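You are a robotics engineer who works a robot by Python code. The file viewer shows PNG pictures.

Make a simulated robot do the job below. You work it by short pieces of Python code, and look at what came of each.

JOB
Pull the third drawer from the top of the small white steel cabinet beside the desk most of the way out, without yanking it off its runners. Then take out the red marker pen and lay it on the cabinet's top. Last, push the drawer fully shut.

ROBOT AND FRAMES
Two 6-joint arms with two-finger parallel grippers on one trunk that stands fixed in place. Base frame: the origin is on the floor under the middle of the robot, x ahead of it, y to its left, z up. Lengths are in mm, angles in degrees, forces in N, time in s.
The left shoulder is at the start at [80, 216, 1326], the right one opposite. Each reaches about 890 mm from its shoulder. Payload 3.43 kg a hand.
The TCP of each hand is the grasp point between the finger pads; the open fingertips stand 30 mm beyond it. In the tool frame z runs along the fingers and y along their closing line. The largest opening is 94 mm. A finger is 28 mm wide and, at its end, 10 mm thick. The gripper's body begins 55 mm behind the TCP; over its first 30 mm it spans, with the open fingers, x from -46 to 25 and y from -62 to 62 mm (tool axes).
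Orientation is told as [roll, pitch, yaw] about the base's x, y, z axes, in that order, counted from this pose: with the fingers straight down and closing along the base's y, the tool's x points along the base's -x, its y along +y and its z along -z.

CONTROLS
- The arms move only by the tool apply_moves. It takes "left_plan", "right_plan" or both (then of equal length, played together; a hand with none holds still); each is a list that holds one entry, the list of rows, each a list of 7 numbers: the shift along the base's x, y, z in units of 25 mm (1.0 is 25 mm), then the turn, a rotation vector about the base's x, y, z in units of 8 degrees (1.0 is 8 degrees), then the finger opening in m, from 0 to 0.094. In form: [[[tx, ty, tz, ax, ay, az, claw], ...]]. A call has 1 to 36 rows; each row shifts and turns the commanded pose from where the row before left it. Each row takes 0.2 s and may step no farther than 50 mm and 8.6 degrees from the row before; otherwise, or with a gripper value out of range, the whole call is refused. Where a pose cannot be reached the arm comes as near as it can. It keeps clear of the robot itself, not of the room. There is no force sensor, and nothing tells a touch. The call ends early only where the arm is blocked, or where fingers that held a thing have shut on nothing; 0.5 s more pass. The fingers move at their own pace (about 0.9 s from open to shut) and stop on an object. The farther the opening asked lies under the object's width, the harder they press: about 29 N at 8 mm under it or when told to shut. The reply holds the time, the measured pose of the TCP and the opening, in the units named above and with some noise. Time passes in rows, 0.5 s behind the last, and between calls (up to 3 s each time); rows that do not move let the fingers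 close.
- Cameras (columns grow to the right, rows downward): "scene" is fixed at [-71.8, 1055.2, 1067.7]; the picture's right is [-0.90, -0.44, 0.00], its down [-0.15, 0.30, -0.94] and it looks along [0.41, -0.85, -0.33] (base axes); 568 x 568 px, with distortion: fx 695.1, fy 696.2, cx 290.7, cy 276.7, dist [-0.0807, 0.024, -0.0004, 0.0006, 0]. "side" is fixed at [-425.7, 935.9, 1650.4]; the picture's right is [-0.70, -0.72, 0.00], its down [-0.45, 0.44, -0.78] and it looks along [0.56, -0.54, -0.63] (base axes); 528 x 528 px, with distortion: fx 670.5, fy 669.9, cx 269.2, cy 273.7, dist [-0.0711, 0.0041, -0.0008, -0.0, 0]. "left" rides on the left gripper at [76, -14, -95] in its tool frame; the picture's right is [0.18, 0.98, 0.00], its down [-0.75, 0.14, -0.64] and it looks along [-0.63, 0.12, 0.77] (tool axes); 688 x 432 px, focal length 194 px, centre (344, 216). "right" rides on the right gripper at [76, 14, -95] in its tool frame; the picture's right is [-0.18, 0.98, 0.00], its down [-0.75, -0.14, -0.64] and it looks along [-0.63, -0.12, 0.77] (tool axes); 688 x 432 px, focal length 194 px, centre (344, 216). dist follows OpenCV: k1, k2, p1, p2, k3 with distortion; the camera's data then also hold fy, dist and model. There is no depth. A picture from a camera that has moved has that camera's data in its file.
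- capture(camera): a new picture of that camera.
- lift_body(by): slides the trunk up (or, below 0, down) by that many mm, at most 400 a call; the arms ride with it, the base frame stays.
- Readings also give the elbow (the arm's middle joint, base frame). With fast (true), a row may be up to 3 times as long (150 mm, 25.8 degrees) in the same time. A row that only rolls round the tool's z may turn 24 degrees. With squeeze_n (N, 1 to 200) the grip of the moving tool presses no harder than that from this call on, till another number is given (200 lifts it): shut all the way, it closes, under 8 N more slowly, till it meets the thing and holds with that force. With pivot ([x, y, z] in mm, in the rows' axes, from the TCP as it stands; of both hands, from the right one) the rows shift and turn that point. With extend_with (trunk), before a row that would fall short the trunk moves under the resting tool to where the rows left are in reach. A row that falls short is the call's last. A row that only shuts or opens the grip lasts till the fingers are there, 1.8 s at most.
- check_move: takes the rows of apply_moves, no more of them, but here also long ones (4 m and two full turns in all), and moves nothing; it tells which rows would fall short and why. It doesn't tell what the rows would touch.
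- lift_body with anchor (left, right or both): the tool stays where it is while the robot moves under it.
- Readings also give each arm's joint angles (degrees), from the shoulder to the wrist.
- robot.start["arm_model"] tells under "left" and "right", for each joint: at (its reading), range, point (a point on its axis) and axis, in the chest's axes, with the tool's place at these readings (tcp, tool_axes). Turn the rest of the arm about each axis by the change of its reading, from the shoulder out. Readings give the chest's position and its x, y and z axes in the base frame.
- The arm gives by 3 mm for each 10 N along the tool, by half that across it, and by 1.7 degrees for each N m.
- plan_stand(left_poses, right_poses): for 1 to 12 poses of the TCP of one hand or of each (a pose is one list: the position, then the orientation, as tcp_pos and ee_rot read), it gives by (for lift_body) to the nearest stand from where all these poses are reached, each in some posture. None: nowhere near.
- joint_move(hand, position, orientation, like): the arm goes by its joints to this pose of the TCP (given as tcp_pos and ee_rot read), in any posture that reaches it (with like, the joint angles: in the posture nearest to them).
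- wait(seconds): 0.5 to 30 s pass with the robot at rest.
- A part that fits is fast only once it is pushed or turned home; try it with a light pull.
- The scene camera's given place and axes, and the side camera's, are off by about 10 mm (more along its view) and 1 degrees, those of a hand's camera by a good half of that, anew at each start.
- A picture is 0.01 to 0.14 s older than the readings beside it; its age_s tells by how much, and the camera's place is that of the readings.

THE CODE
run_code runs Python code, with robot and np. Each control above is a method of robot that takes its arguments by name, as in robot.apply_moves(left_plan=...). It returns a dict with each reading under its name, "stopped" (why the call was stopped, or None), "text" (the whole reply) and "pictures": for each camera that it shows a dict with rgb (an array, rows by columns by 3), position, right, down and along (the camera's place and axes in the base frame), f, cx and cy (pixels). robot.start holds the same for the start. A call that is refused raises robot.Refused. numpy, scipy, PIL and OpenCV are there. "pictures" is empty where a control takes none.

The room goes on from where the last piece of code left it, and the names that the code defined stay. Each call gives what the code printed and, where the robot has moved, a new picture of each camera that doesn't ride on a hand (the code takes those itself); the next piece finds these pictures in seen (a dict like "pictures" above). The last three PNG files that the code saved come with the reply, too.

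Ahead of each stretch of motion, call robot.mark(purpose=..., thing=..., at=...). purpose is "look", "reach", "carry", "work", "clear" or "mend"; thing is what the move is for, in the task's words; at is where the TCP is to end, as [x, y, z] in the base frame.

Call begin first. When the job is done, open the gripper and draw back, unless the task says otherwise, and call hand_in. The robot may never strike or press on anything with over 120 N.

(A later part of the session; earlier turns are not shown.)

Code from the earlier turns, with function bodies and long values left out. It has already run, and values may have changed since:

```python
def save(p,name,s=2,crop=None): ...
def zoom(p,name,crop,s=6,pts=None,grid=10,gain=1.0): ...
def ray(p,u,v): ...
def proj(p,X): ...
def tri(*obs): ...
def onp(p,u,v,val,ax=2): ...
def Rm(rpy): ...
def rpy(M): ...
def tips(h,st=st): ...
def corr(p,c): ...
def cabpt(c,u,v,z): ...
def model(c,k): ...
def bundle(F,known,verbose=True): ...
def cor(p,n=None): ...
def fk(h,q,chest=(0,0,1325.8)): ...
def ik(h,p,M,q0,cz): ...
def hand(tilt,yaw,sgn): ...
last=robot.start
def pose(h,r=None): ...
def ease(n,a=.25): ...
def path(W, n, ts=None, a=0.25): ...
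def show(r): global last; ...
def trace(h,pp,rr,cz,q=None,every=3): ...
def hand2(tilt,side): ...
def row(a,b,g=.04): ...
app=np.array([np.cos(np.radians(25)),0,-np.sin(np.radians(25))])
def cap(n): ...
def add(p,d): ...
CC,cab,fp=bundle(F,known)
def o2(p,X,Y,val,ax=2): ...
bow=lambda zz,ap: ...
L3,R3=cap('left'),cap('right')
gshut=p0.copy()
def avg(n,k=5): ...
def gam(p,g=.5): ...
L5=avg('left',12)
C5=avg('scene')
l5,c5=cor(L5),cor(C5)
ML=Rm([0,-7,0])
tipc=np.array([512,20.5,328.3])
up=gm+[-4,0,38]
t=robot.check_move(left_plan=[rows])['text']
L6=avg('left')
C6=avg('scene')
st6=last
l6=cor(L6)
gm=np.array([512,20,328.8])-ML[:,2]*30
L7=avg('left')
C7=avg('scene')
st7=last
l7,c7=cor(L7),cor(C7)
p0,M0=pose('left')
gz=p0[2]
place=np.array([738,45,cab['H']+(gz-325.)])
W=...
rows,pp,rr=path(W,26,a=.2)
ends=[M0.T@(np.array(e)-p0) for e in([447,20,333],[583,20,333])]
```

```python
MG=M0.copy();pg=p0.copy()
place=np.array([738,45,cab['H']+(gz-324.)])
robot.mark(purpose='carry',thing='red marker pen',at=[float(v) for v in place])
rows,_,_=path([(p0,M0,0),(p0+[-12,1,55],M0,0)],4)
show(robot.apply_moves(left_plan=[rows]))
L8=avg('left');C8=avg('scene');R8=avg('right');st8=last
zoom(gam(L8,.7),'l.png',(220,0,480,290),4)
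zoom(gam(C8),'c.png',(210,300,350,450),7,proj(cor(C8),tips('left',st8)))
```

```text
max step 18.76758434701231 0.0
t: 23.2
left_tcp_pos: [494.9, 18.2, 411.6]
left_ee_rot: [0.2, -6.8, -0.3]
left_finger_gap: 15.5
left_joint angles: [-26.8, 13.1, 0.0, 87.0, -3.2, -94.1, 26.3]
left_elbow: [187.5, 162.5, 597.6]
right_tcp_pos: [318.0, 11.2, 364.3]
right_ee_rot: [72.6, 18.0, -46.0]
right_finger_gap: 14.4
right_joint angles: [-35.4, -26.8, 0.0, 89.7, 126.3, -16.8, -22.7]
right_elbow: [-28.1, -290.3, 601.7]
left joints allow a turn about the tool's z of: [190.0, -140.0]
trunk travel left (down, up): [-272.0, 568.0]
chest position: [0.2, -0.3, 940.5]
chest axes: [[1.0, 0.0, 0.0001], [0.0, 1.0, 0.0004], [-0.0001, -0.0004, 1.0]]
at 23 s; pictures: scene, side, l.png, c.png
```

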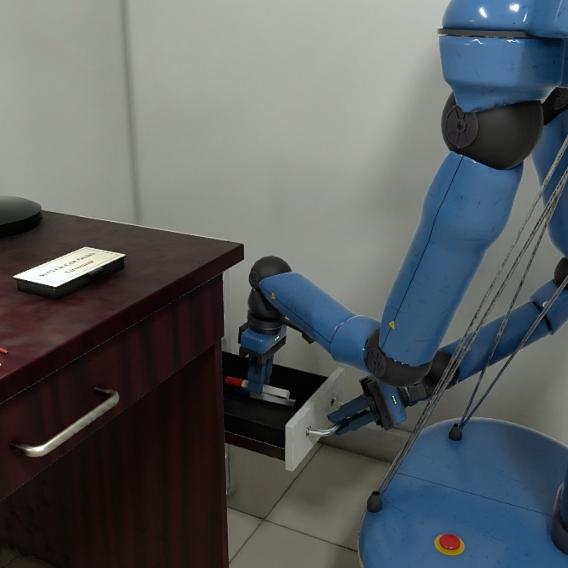

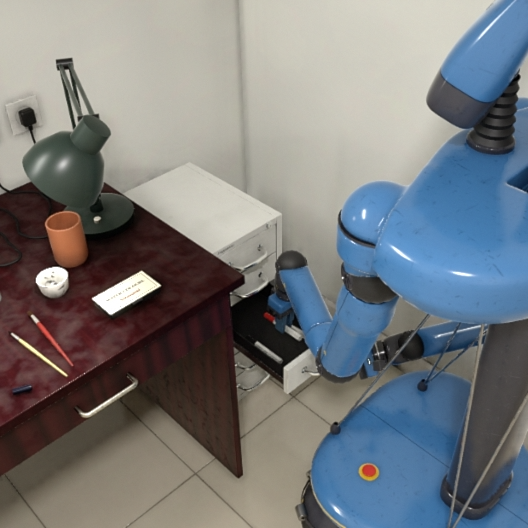

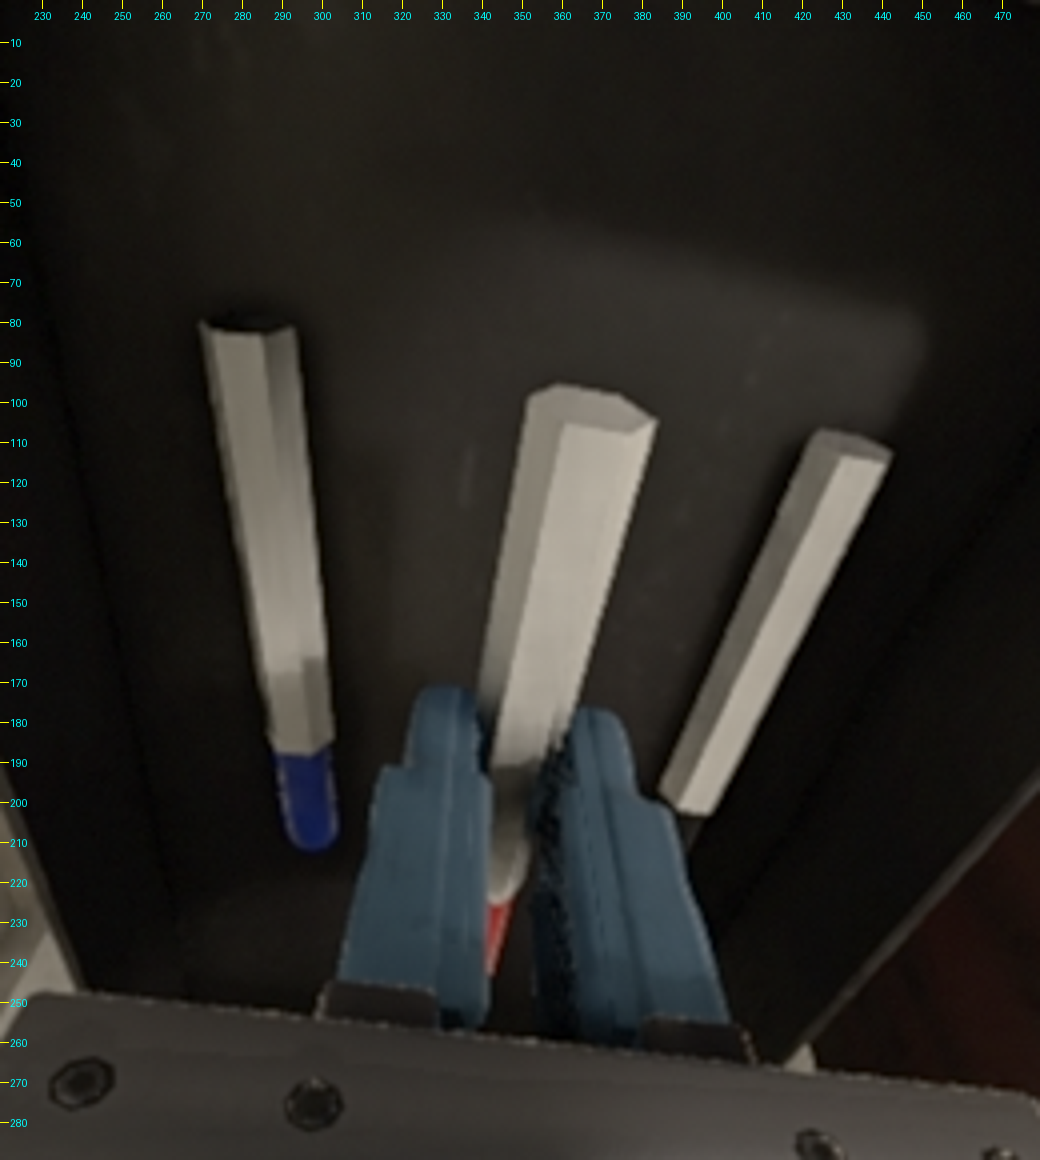

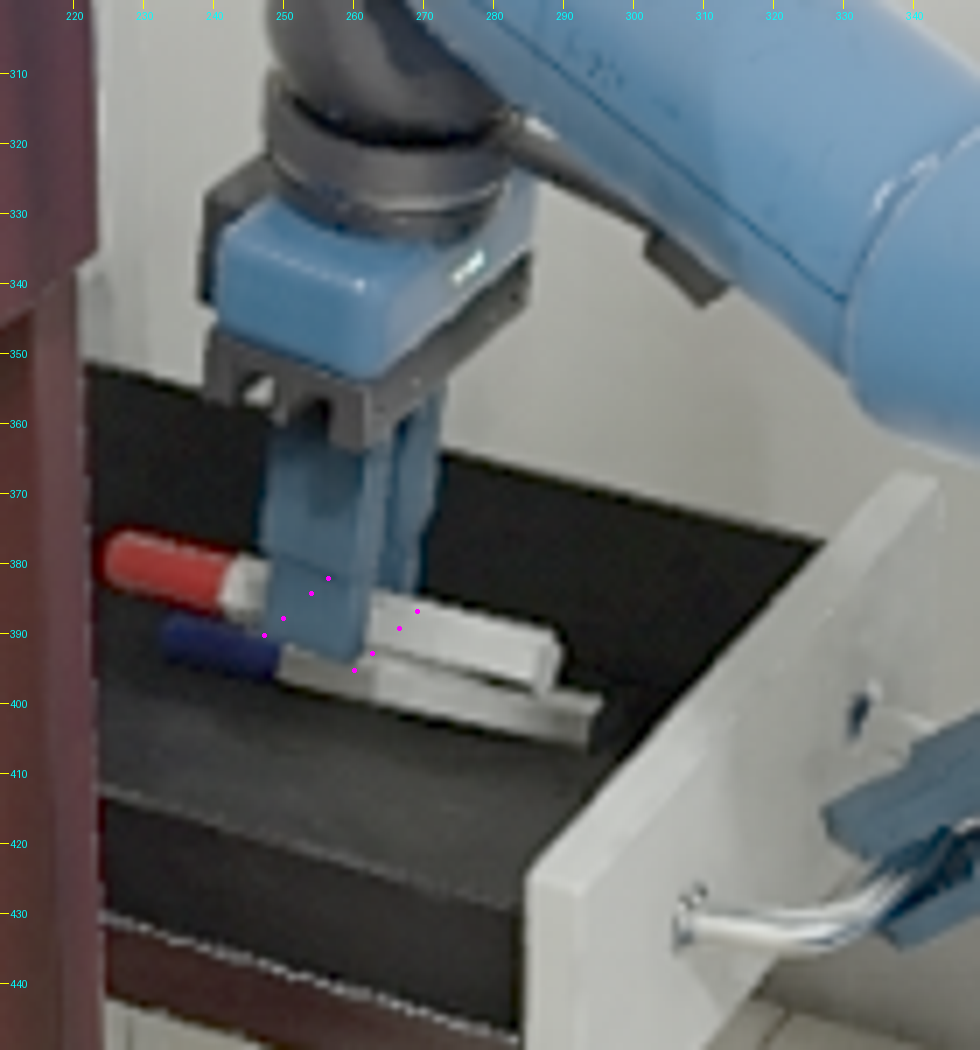

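```python
p0,M0=pose('left')
W=[(p0,M0,0),(np.array([485,24,505.]),Rm([0,-11,0]),0),(np.array([492,32,610.]),Rm([0,-28,0]),0),(np.array([553,38,682.]),Rm([0,-35,0]),0),(np.array([660,43,697.]),Rm([0,-19,0]),0),(place+[-3,0,24],MG,0)]
rows,pp,rr=path(W,22,a=.2)
trace('left',pp,rr,940.6,every=3)
for p,r in list(zip(pp,rr))[::2]:print([ (p+r.as_matrix()@e).round(0) for e in ends])
t=robot.check_move(left_plan=[rows+[[.12,0,-1,0,0,0,0]]])['text'];print(t);assert 'every row' in t
show(robot.apply_moves(left_plan=[rows]))
L9=avg('left');S9=avg('side');R9=avg('right');st9=last
top=[model(cab,'topL'),model(cab,'topR'),cabpt(cab,397,-139,cab['H'])]
zoom(L9,'l.png',(0,0,688,432),2,proj(cor(L9),[cabpt(cab,u,v,cab['H']) for u in(0,50,100,150,200) for v in(-139,139)]),grid=40)
zoom(S9,'s.png',(140,130,300,270),7,proj(cor(S9),np.vstack([tips('left',st9),top])))
```

```text
max step 30.52841120319465 4.383743017675713
0 [494.9  18.2 411.6] [-26.9  13.2   0.   86.7  -3.2 -94.   26.2] 0.0 el [186.  161.8 596.5] wr [470.7  17.6 615.2]
3 [490.2  19.8 439.2] [-27.2  12.3   0.   92.9  -3.8 -98.1  26.2] 0.0 el [180.4 163.9 594.6] wr [461.6  19.4 642.2]
6 [485.1  24.7 514.9] [ -27.9   12.1    0.   106.8   -6.1 -107.6   25.5] 0.0 el [178.8 163.2 594.2] wr [440.5  24.7 714.9]
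9 [490.4  31.  597.4] [ -29.9   12.1    0.   120.5  -13.2 -109.5   22.9] 0.0 el [177.1 159.8 594.2] wr [401.4  31.  782.1]
12 [530.9  36.5 669.2] [ -27.8   20.1    0.   121.9  -15.8 -111.5   18. ] 0.0 el [220.9 141.1 613.4] wr [419.3  36.5 841.1]
15 [604.4  40.8 692.8] [ -22.    33.5    0.   105.8  -10.7 -113.7   15.5] 0.0 el [293.7 129.  659. ] wr [511.6  40.8 875.6]
18 [687.4  43.9 693.8] [ -17.2   50.2    0.    75.4   -4.8 -111.6   14.9] 0.0 el [368.4 126.1 737.4] wr [635.6  43.3 892.1]
21 [732.   44.9 678.4] [ -15.4   62.4    0.    47.9   -2.5 -103.3   14.6] 0.0 el [406.  125.7 806. ] wr [705.4  43.3 881.7]
22 [735.   45.  677.2] [ -15.3   63.6    0.    45.3   -2.4 -102.3   14.6] 0.0 el [408.7 125.7 812.9] wr [710.1  43.3 880.6]
[array([434.,  20., 387.]), array([570.,  19., 387.])]
[array([432.,  20., 399.]), array([568.,  20., 400.])]
[array([428.,  23., 434.]), array([564.,  22., 439.])]
[array([427.,  26., 484.]), array([563.,  26., 498.])]
[array([435.,  30., 532.]), array([567.,  30., 566.])]
[array([448.,  34., 576.]), array([574.,  34., 627.])]
[array([487.,  38., 620.]), array([610.,  38., 680.])]
[array([532.,  41., 641.]), array([656.,  41., 696.])]
[array([582.,  43., 655.]), array([713.,  43., 693.])]
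[array([631.,  45., 661.]), array([765.,  45., 679.])]
[array([664.,  46., 655.]), array([799.,  46., 660.])]
[array([674.,  46., 652.]), array([810.,  46., 652.])]
every row is in reach
t: 27.9
left_tcp_pos: [733.3, 45.3, 677.7]
left_ee_rot: [0.6, -7.2, 0.0]
left_finger_gap: 15.5
left_joint angles: [-15.3, 62.9, 0.0, 46.8, -2.5, -103.0, 14.6]
left_elbow: [411.4, 125.4, 810.0]
right_tcp_pos: [317.8, 11.2, 364.3]
right_ee_rot: [72.6, 18.0, -46.0]
right_finger_gap: 14.4
right_joint angles: [-35.5, -26.9, 0.0, 89.7, 126.6, -16.7, -22.9]
right_elbow: [-25.4, -289.6, 601.9]
left joints allow a turn about the tool's z of: [180.0, -150.0]
trunk travel left (down, up): [-272.0, 568.0]
chest position: [0.2, -0.3, 940.5]
chest axes: [[1.0, 0.0, 0.0001], [0.0, 1.0, 0.0004], [-0.0001, -0.0004, 1.0]]
at 28 s; pictures: scene, side, l.png, s.png
```

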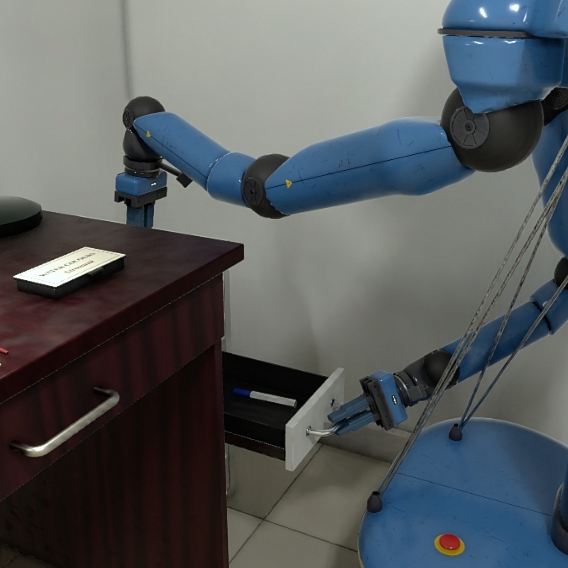

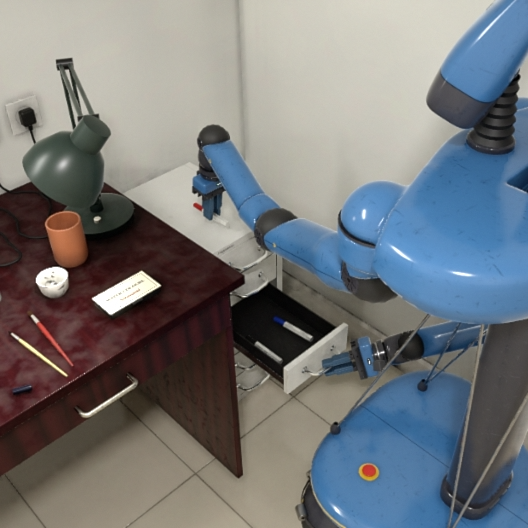

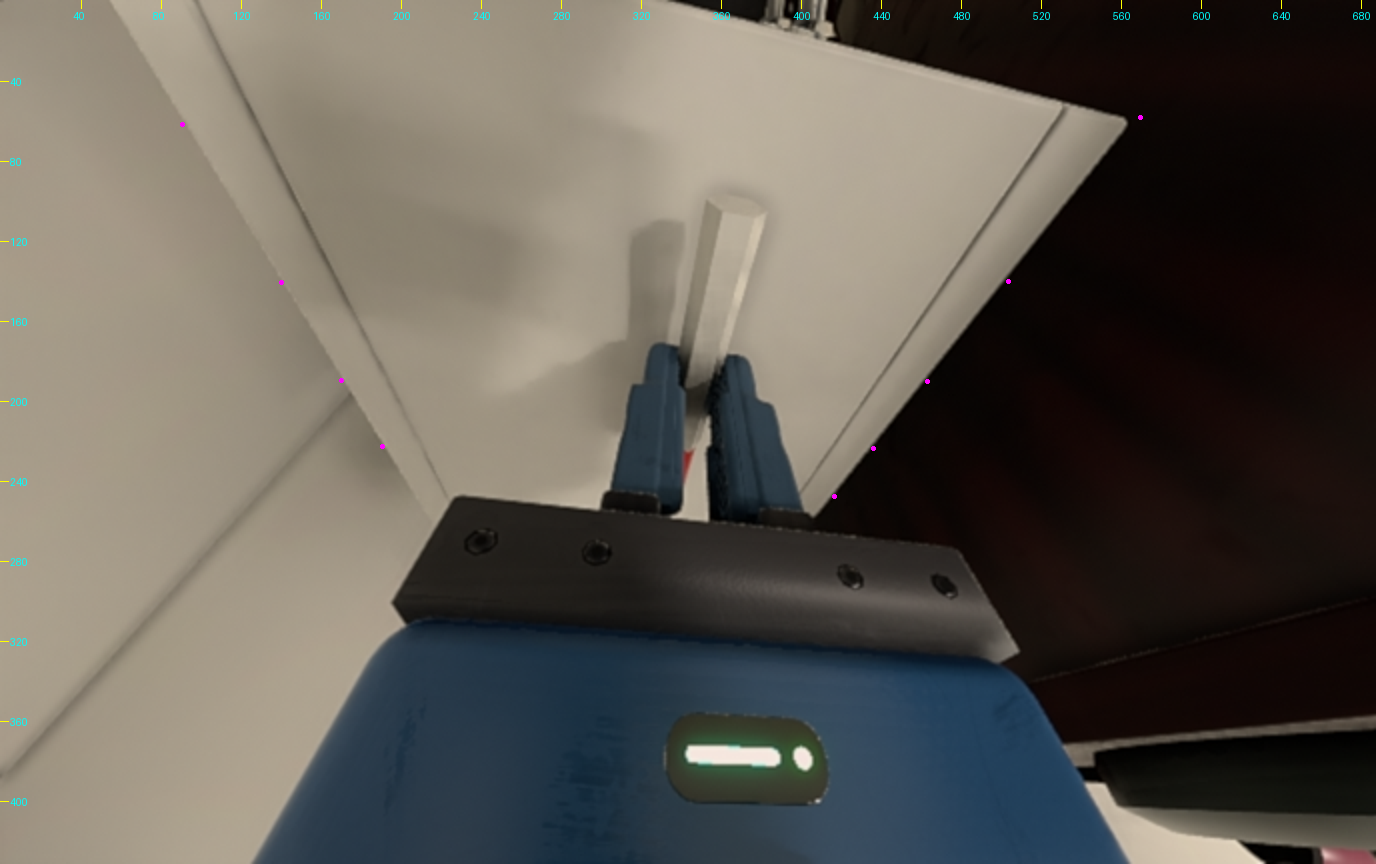

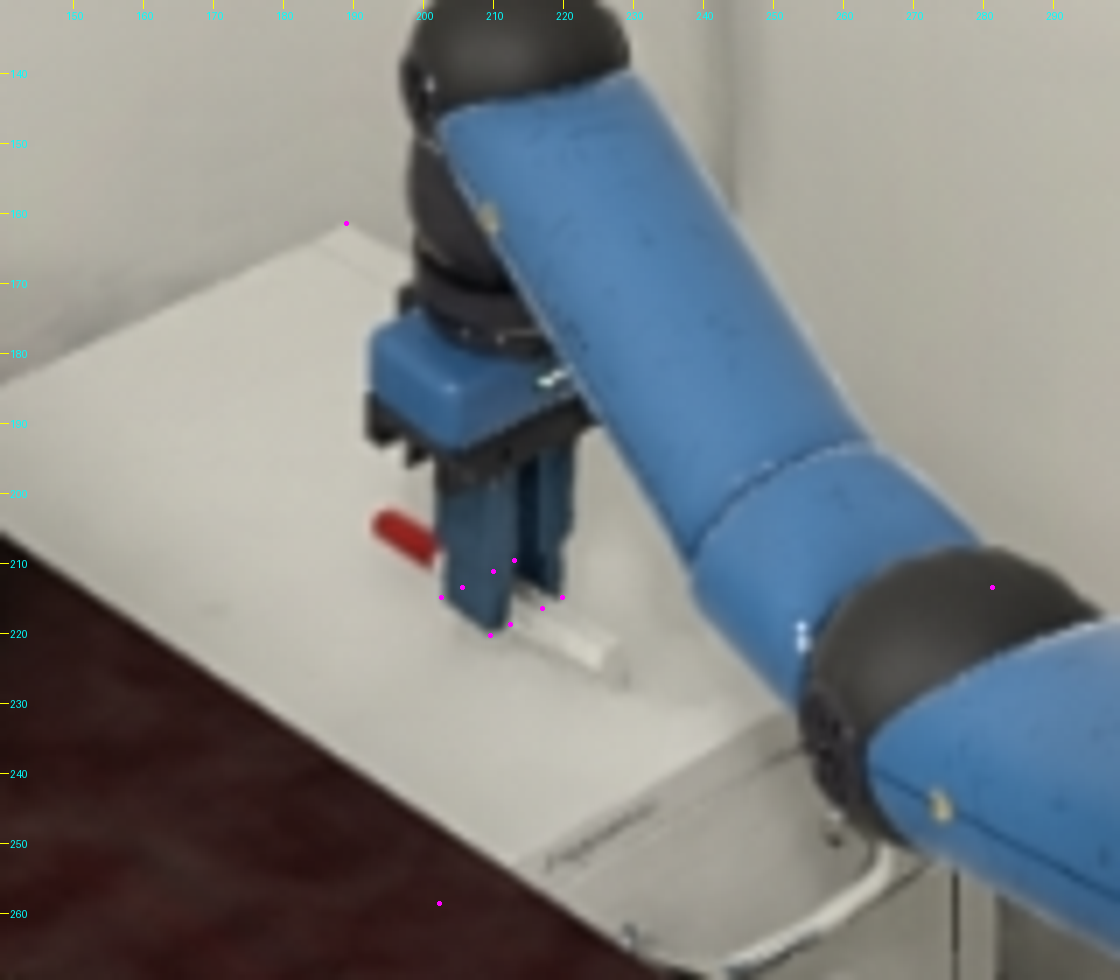

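```python
p0,M0=pose('left')
rows,_,_=path([(p0,M0,0),(np.array([739,45,652.3]),M0,0)],4)
show(robot.apply_moves(left_plan=[rows]))
L10=avg('left')
zoom(L10,'l.png',(220,40,480,290),4)
```

```text
max step 8.67781334464189 0.0
t: 29.1
left_tcp_pos: [740.1, 44.9, 653.6]
left_ee_rot: [0.6, -7.2, 0.0]
left_finger_gap: 15.5
left_joint angles: [-15.2, 63.6, 0.0, 41.2, -2.5, -98.0, 14.7]
left_elbow: [409.2, 125.4, 812.7]
right_tcp_pos: [317.8, 11.2, 364.3]
right_ee_rot: [72.6, 18.0, -46.0]
right_finger_gap: 14.4
right_joint angles: [-35.5, -26.9, 0.0, 89.7, 126.5, -16.7, -22.9]
right_elbow: [-25.4, -289.6, 601.9]
left joints allow a turn about the tool's z of: [180.0, -150.0]
trunk travel left (down, up): [-272.0, 568.0]
chest position: [0.2, -0.3, 940.5]
chest axes: [[1.0, -0.0001, 0.0001], [0.0001, 1.0, 0.0003], [-0.0001, -0.0003, 1.0]]
at 29 s; pictures: scene, side, l.png
```

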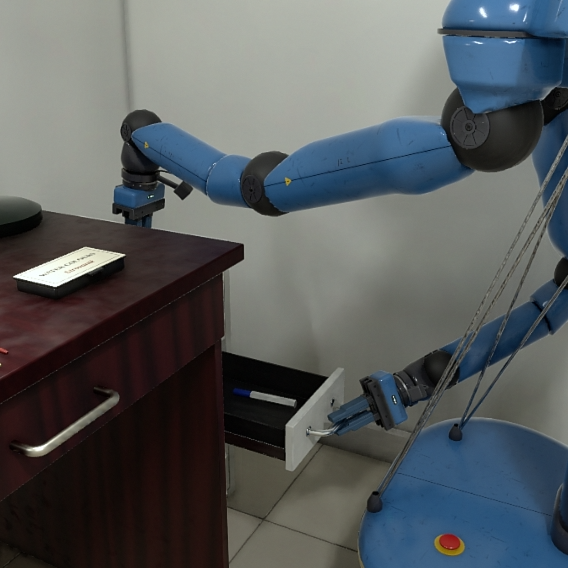

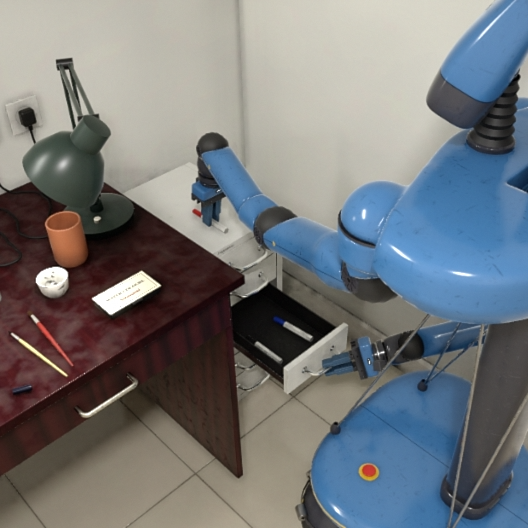

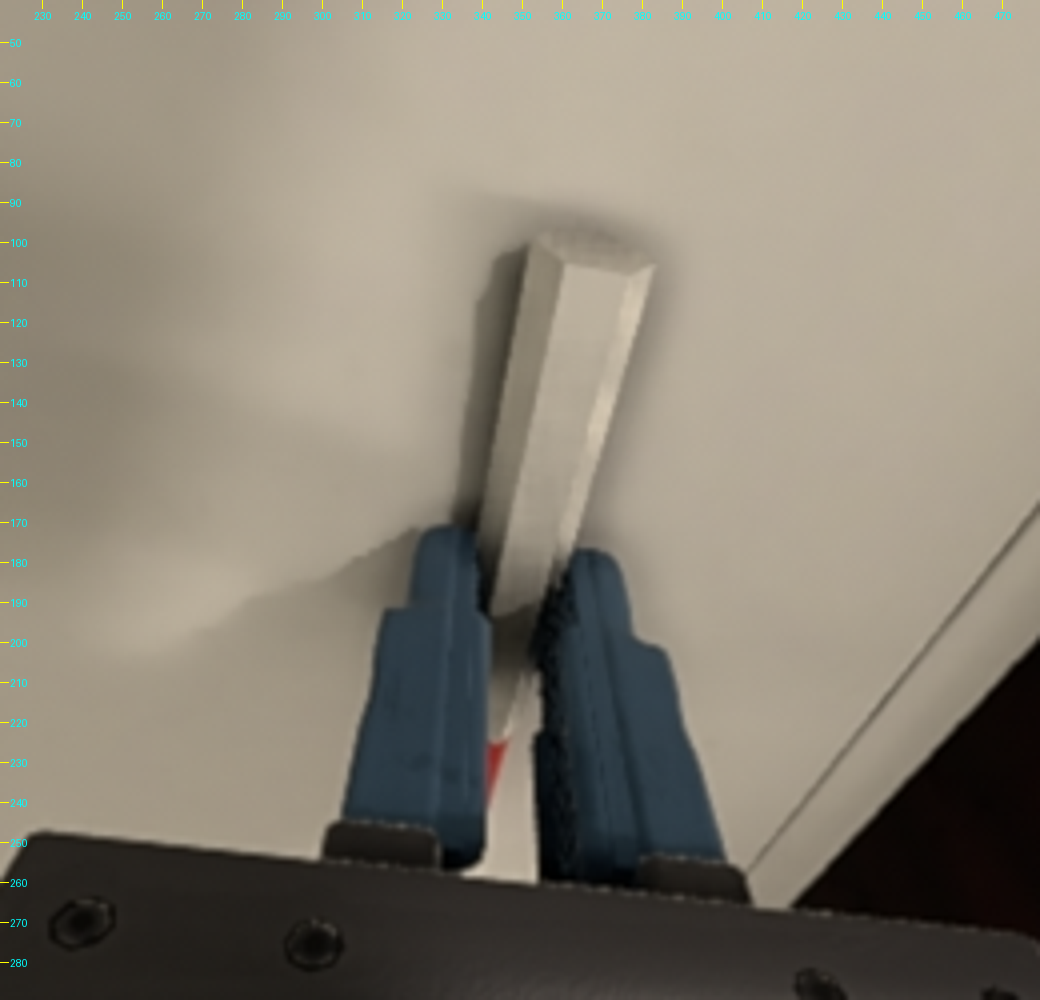

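```python
p0,M0=pose('left')
end=np.array([690,48,745.])
rows,pp,rr=path([(p0,M0,.045),(p0+[-5,0,35],Rm([0,-9,0]),.055),(end,Rm([0,-25,0]),.094)],7)
rows=[[0,0,0,0,0,0,.045]]+rows
trace('left',pp,rr,940.6,every=3)
t=robot.check_move(left_plan=[rows])['text'];print(t);assert 'every row' in t
robot.mark(purpose='clear',thing='red marker pen',at=[float(v) for v in end])
show(robot.apply_moves(left_plan=[rows]))
L11=avg('left');S11=avg('side')
save(L11,'l.png');zoom(gam(S11,.7),'s.png',(160,170,380,410),4,grid=20)
```

```text
max step 20.958127205225757 4.5076752457429095
0 [740.1  44.9 653.6] [-15.2  63.6   0.   40.9  -2.5 -97.7  14.8] 0.0 el [408.9 126.  813.2] wr [714.5  42.8 857. ]
3 [732.9  45.  695.9] [ -15.5   60.8    0.    54.2   -3.  -104.5   14.5] 0.0 el [402.  126.1 796.6] wr [694.4  45.  897.2]
6 [695.4  47.6 741.2] [ -17.5   50.3    0.    83.    -7.4 -110.4   13.5] 0.0 el [368.4 124.7 738.1] wr [613.   47.6 928.9]
7 [690.  48. 745.] [ -17.8   49.3    0.    85.6   -7.9 -110.8   13.4] 0.0 el [364.4 124.5 732.7] wr [603.4  48.  930.8]
every row is in reach
t: 31.5
left_tcp_pos: [692.5, 49.8, 744.3]
left_ee_rot: [-0.4, -24.9, 0.0]
left_finger_gap: 93.7
left_joint angles: [-17.4, 49.4, 0.0, 85.3, -7.4, -110.6, 13.4]
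left_elbow: [366.3, 127.4, 732.0]
right_tcp_pos: [317.7, 11.2, 364.3]
right_ee_rot: [72.5, 18.0, -46.1]
right_finger_gap: 14.4
right_joint angles: [-35.5, -26.9, 0.0, 89.7, 126.2, -16.8, -22.6]
right_elbow: [-23.0, -291.6, 601.3]
left joints allow a turn about the tool's z of: [180.0, -160.0]
trunk travel left (down, up): [-272.0, 568.0]
chest position: [0.2, -0.3, 940.5]
chest axes: [[1.0, -0.0001, 0.0001], [0.0001, 1.0, 0.0004], [-0.0001, -0.0004, 1.0]]
at 32 s; pictures: scene, side, l.png, s.png
```

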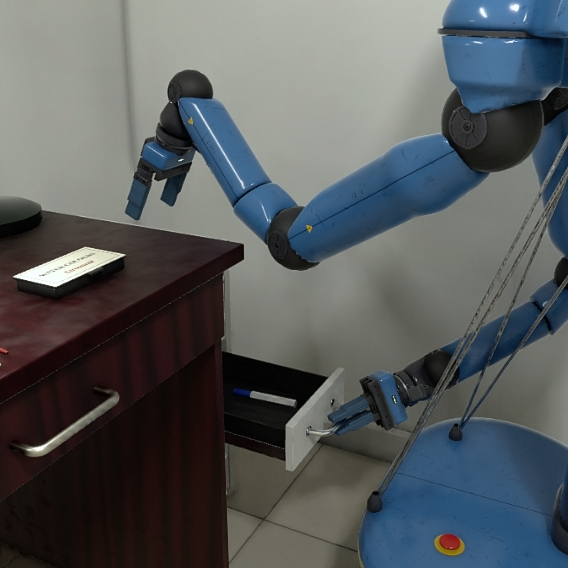

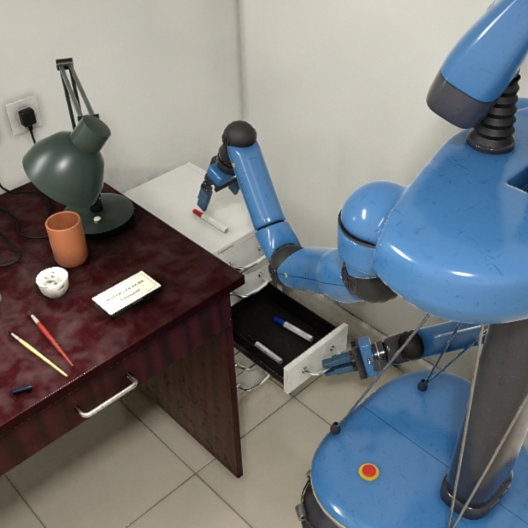

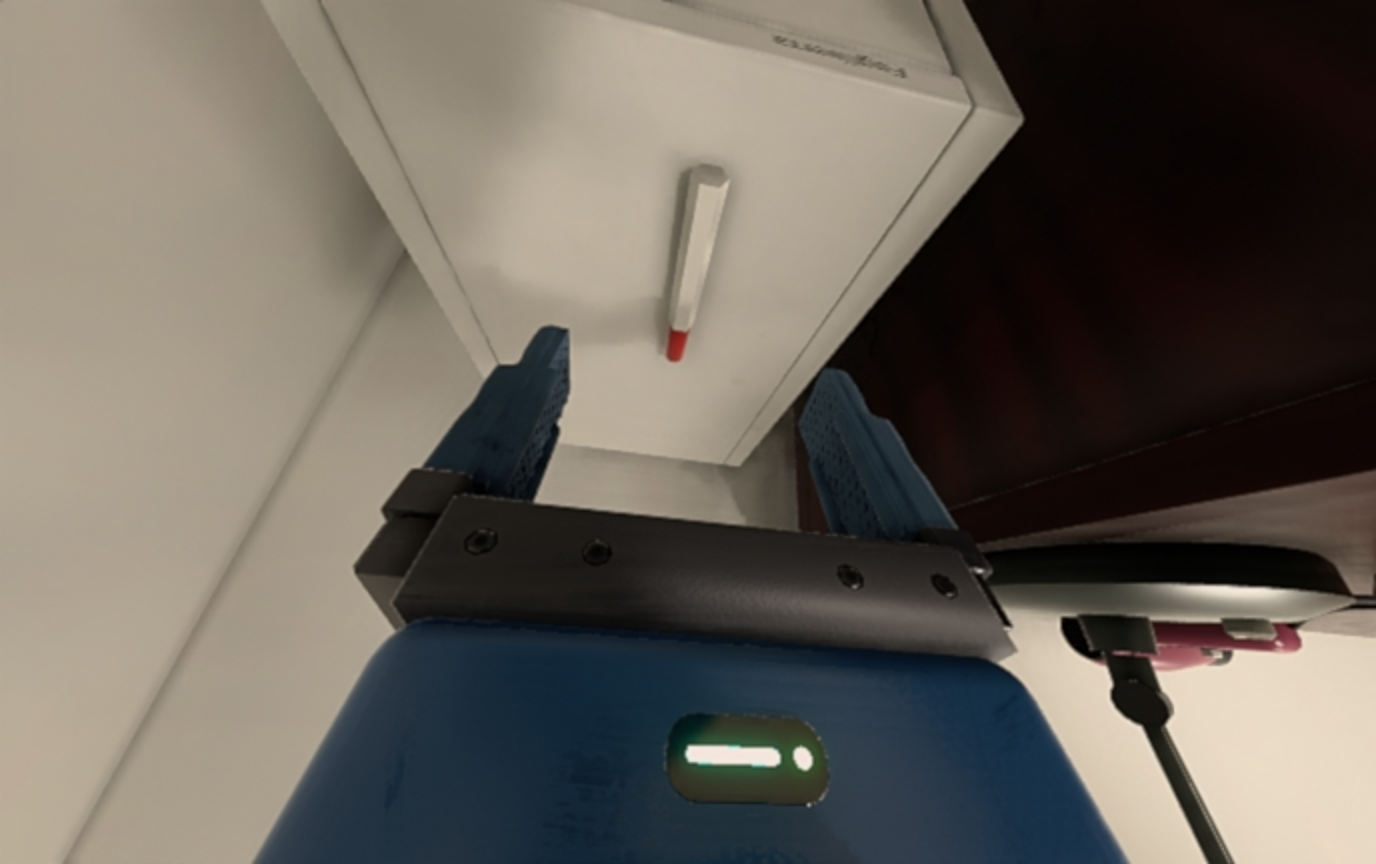

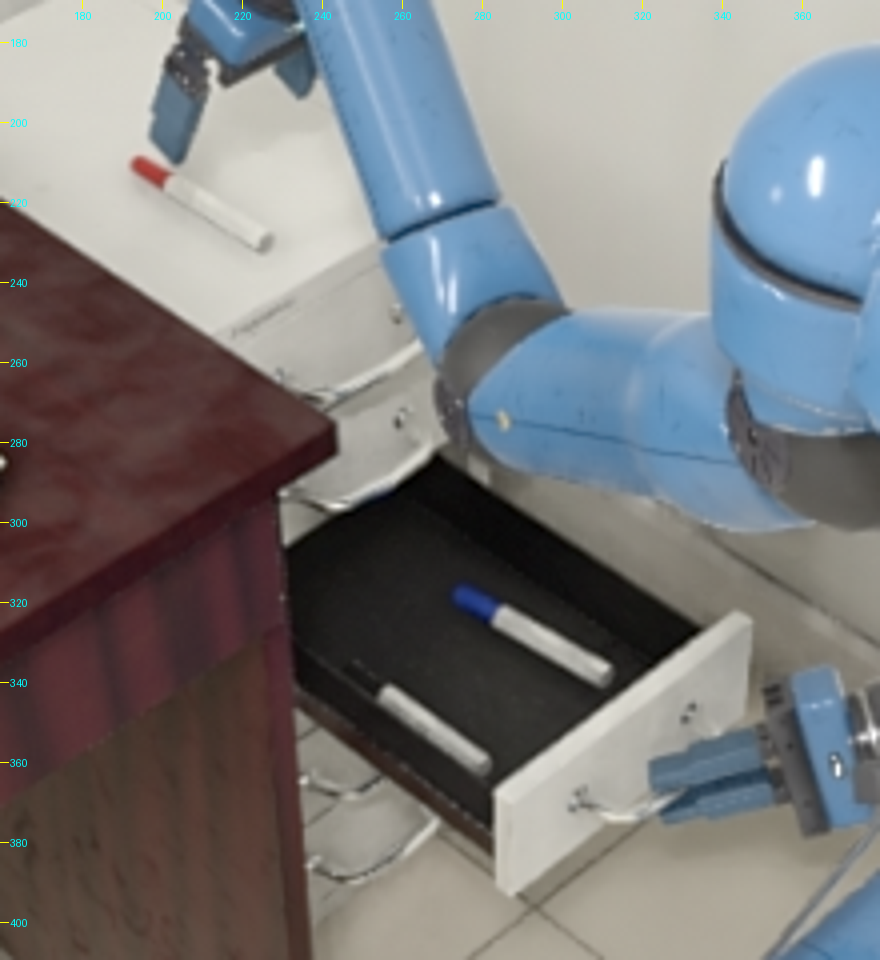

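```python
p0,M0=pose('right')
end=np.array([gshut[0]+3,p0[1]+.3,p0[2]])
rows,_,_=path([(p0,M0,0),(end,M0,0)],24,a=.3)
t=robot.check_move(right_plan=[rows])['text'];print(t);assert 'every row' in t
robot.mark(purpose='work',thing='third drawer',at=[float(v) for v in end])
show(robot.apply_moves(right_plan=[rows]));print(gshut)
R12=avg('right')
zoom(R3,'r0.png',(240,20,540,300),4,grid=20);zoom(R12,'r.png',(240,20,540,300),4,grid=20)
```

```text
max step 16.44695183647806 0.0
every row is in reach
t: 36.5
left_tcp_pos: [692.2, 49.9, 744.8]
left_ee_rot: [-0.4, -24.8, 0.0]
left_finger_gap: 93.7
left_joint angles: [-17.4, 49.5, 0.0, 85.1, -7.4, -110.6, 13.4]
left_elbow: [368.1, 127.9, 733.4]
right_tcp_pos: [592.1, 11.8, 363.3]
right_ee_rot: [72.6, 18.1, -46.0]
right_finger_gap: 14.4
right_joint angles: [-11.4, 14.3, 0.0, 48.9, 98.4, -36.8, -4.1]
right_elbow: [205.0, -193.6, 598.8]
right joints allow a turn about the tool's z of: [170.0, -160.0]
trunk travel left (down, up): [-272.0, 568.0]
chest position: [-0.3, -0.2, 940.5]
chest axes: [[1.0, 0.0001, 0.0007], [-0.0001, 1.0, 0.0003], [-0.0007, -0.0003, 1.0]]
[591.1  11.5 364.3]
at 37 s; pictures: scene, side, r0.png, r.png
```

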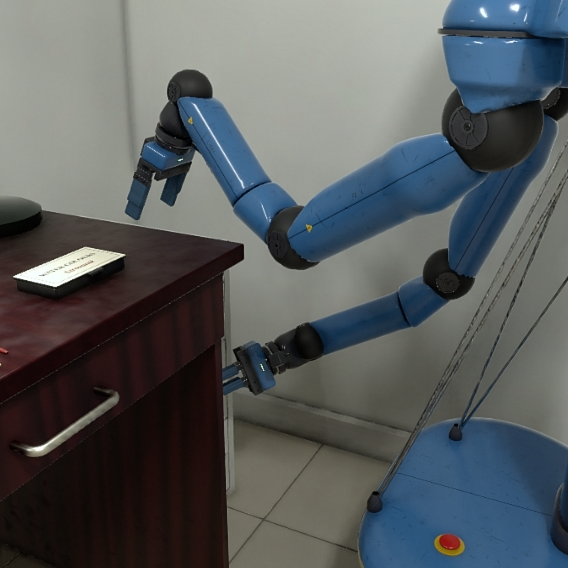

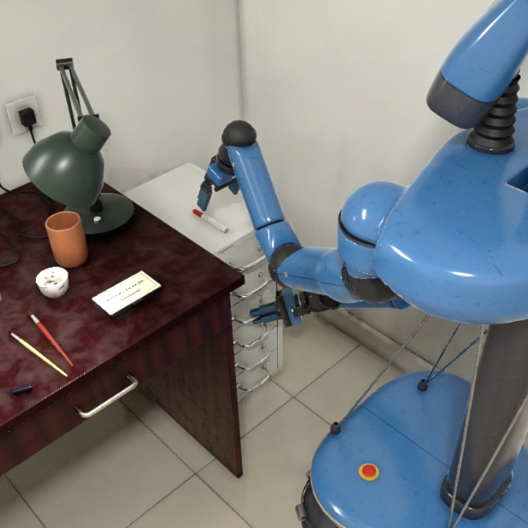

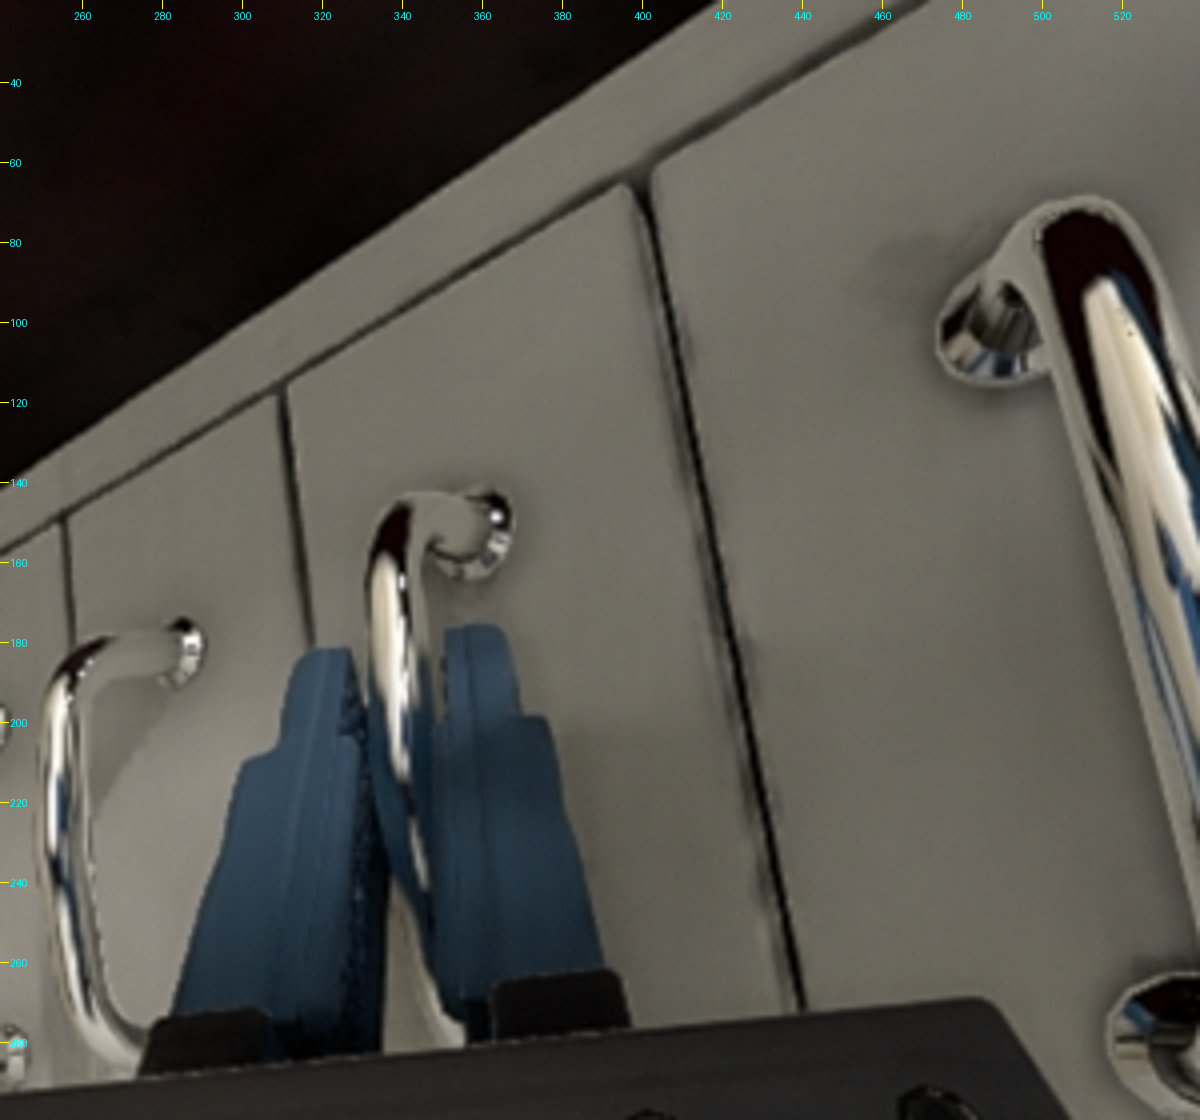

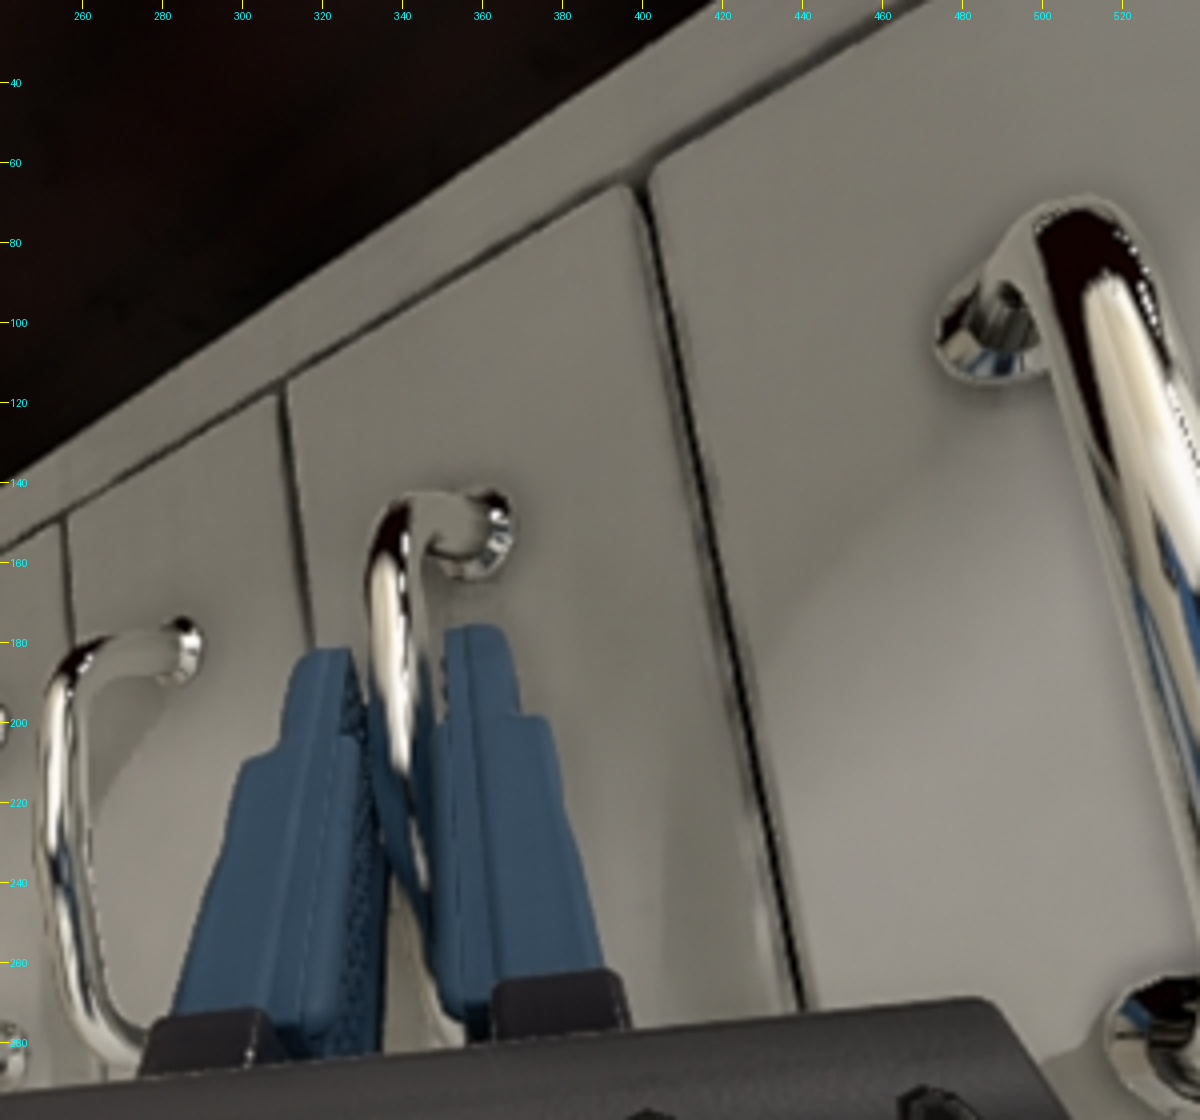

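```python
p0,M0=pose('right');end=p0-app*120
rows,_,_=path([(p0,M0,.036),(p0-app*55,M0,.036),(end,M0,.094)],8)
rows=[[0,0,0,0,0,0,.036]]+rows
robot.mark(purpose='clear',thing='handle of the third drawer',at=[float(v) for v in end])
show(robot.apply_moves(right_plan=[rows]))
R13=avg('right');L13=avg('left');save(R13,'r.png');save(L13,'l.png',1.5)
```

```text
max step 20.000027566987686 0.0
t: 39.2
left_tcp_pos: [693.0, 50.0, 744.0]
left_ee_rot: [-0.3, -24.7, 0.1]
left_finger_gap: 93.7
left_joint angles: [-17.4, 49.5, 0.0, 85.1, -7.4, -110.6, 13.4]
left_elbow: [368.1, 127.9, 733.4]
right_tcp_pos: [483.3, 13.1, 412.6]
right_ee_rot: [72.3, 18.3, -46.0]
right_finger_gap: 93.6
right_joint angles: [-16.0, -8.1, 0.0, 85.6, 78.3, -32.8, 22.1]
right_elbow: [63.8, -218.9, 577.7]
right joints allow a turn about the tool's z of: [150.0, -190.0]
trunk travel left (down, up): [-272.0, 568.0]
chest position: [-0.8, -1.0, 941.4]
chest axes: [[1.0, 0.0, -0.0003], [0.0, 1.0, 0.0], [0.0003, 0.0, 1.0]]
at 39 s; pictures: scene, side, r.png, l.png
```

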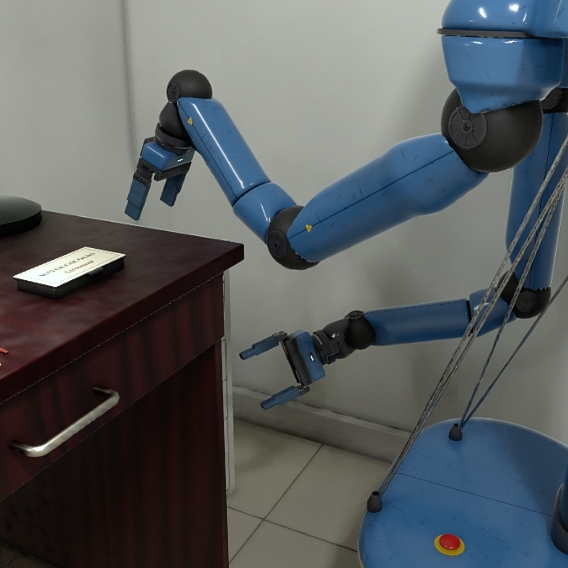

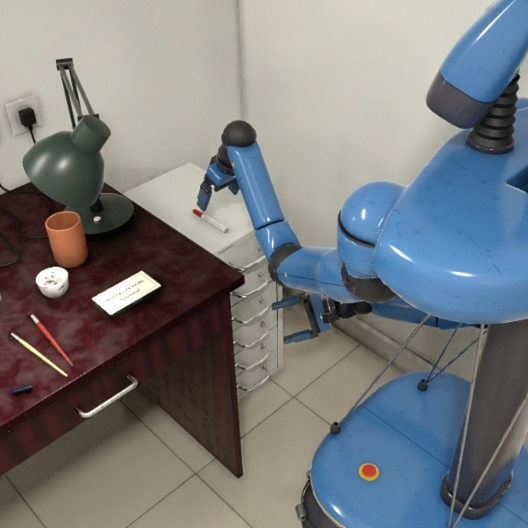

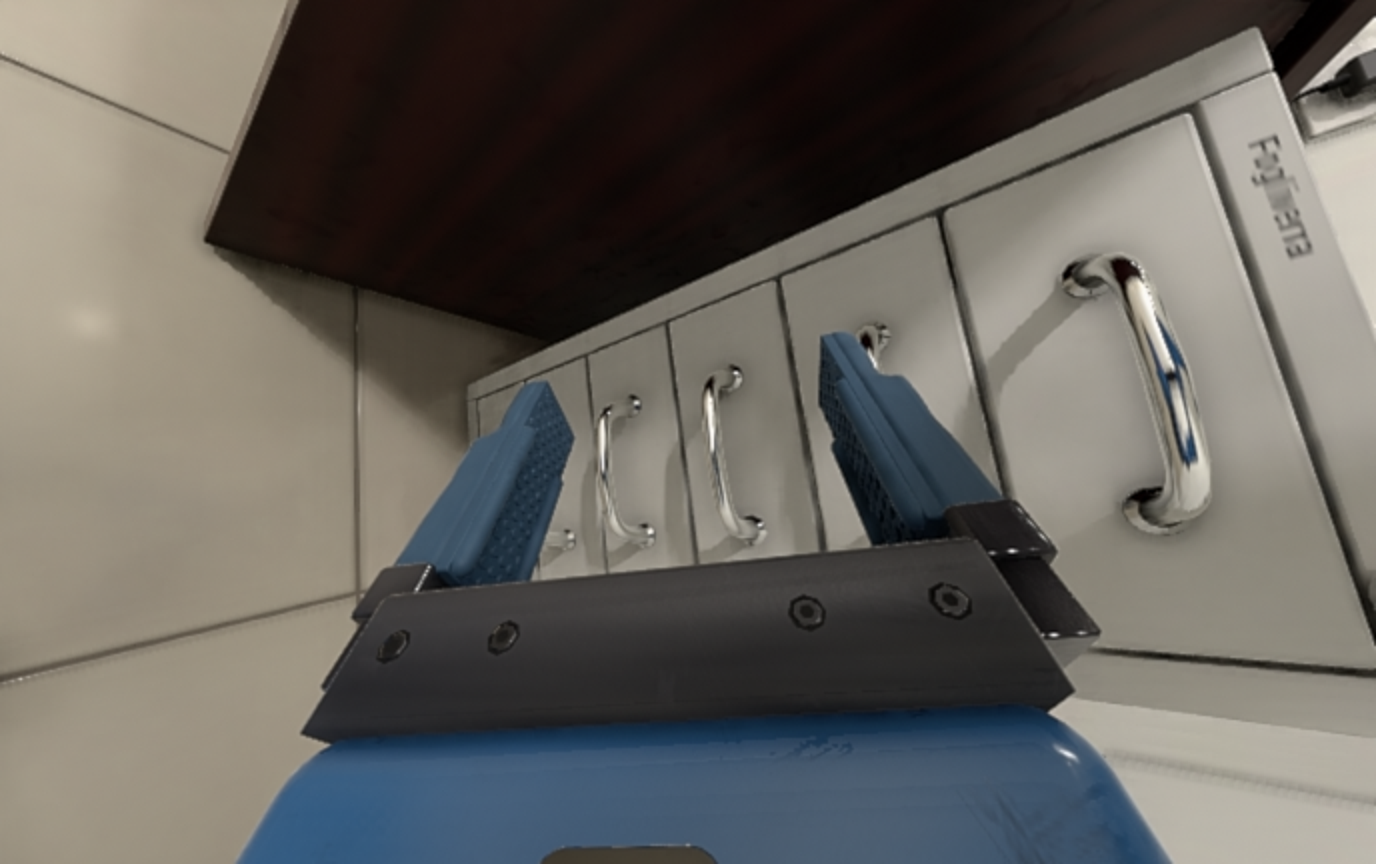

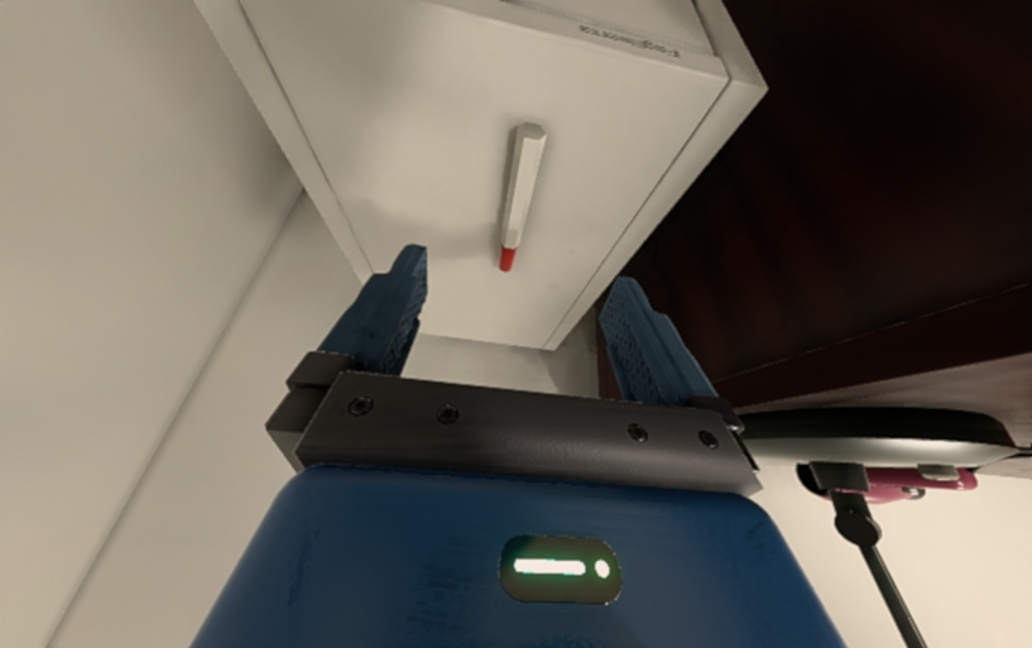

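Request:
hand_in()

```text
Handed in.
```

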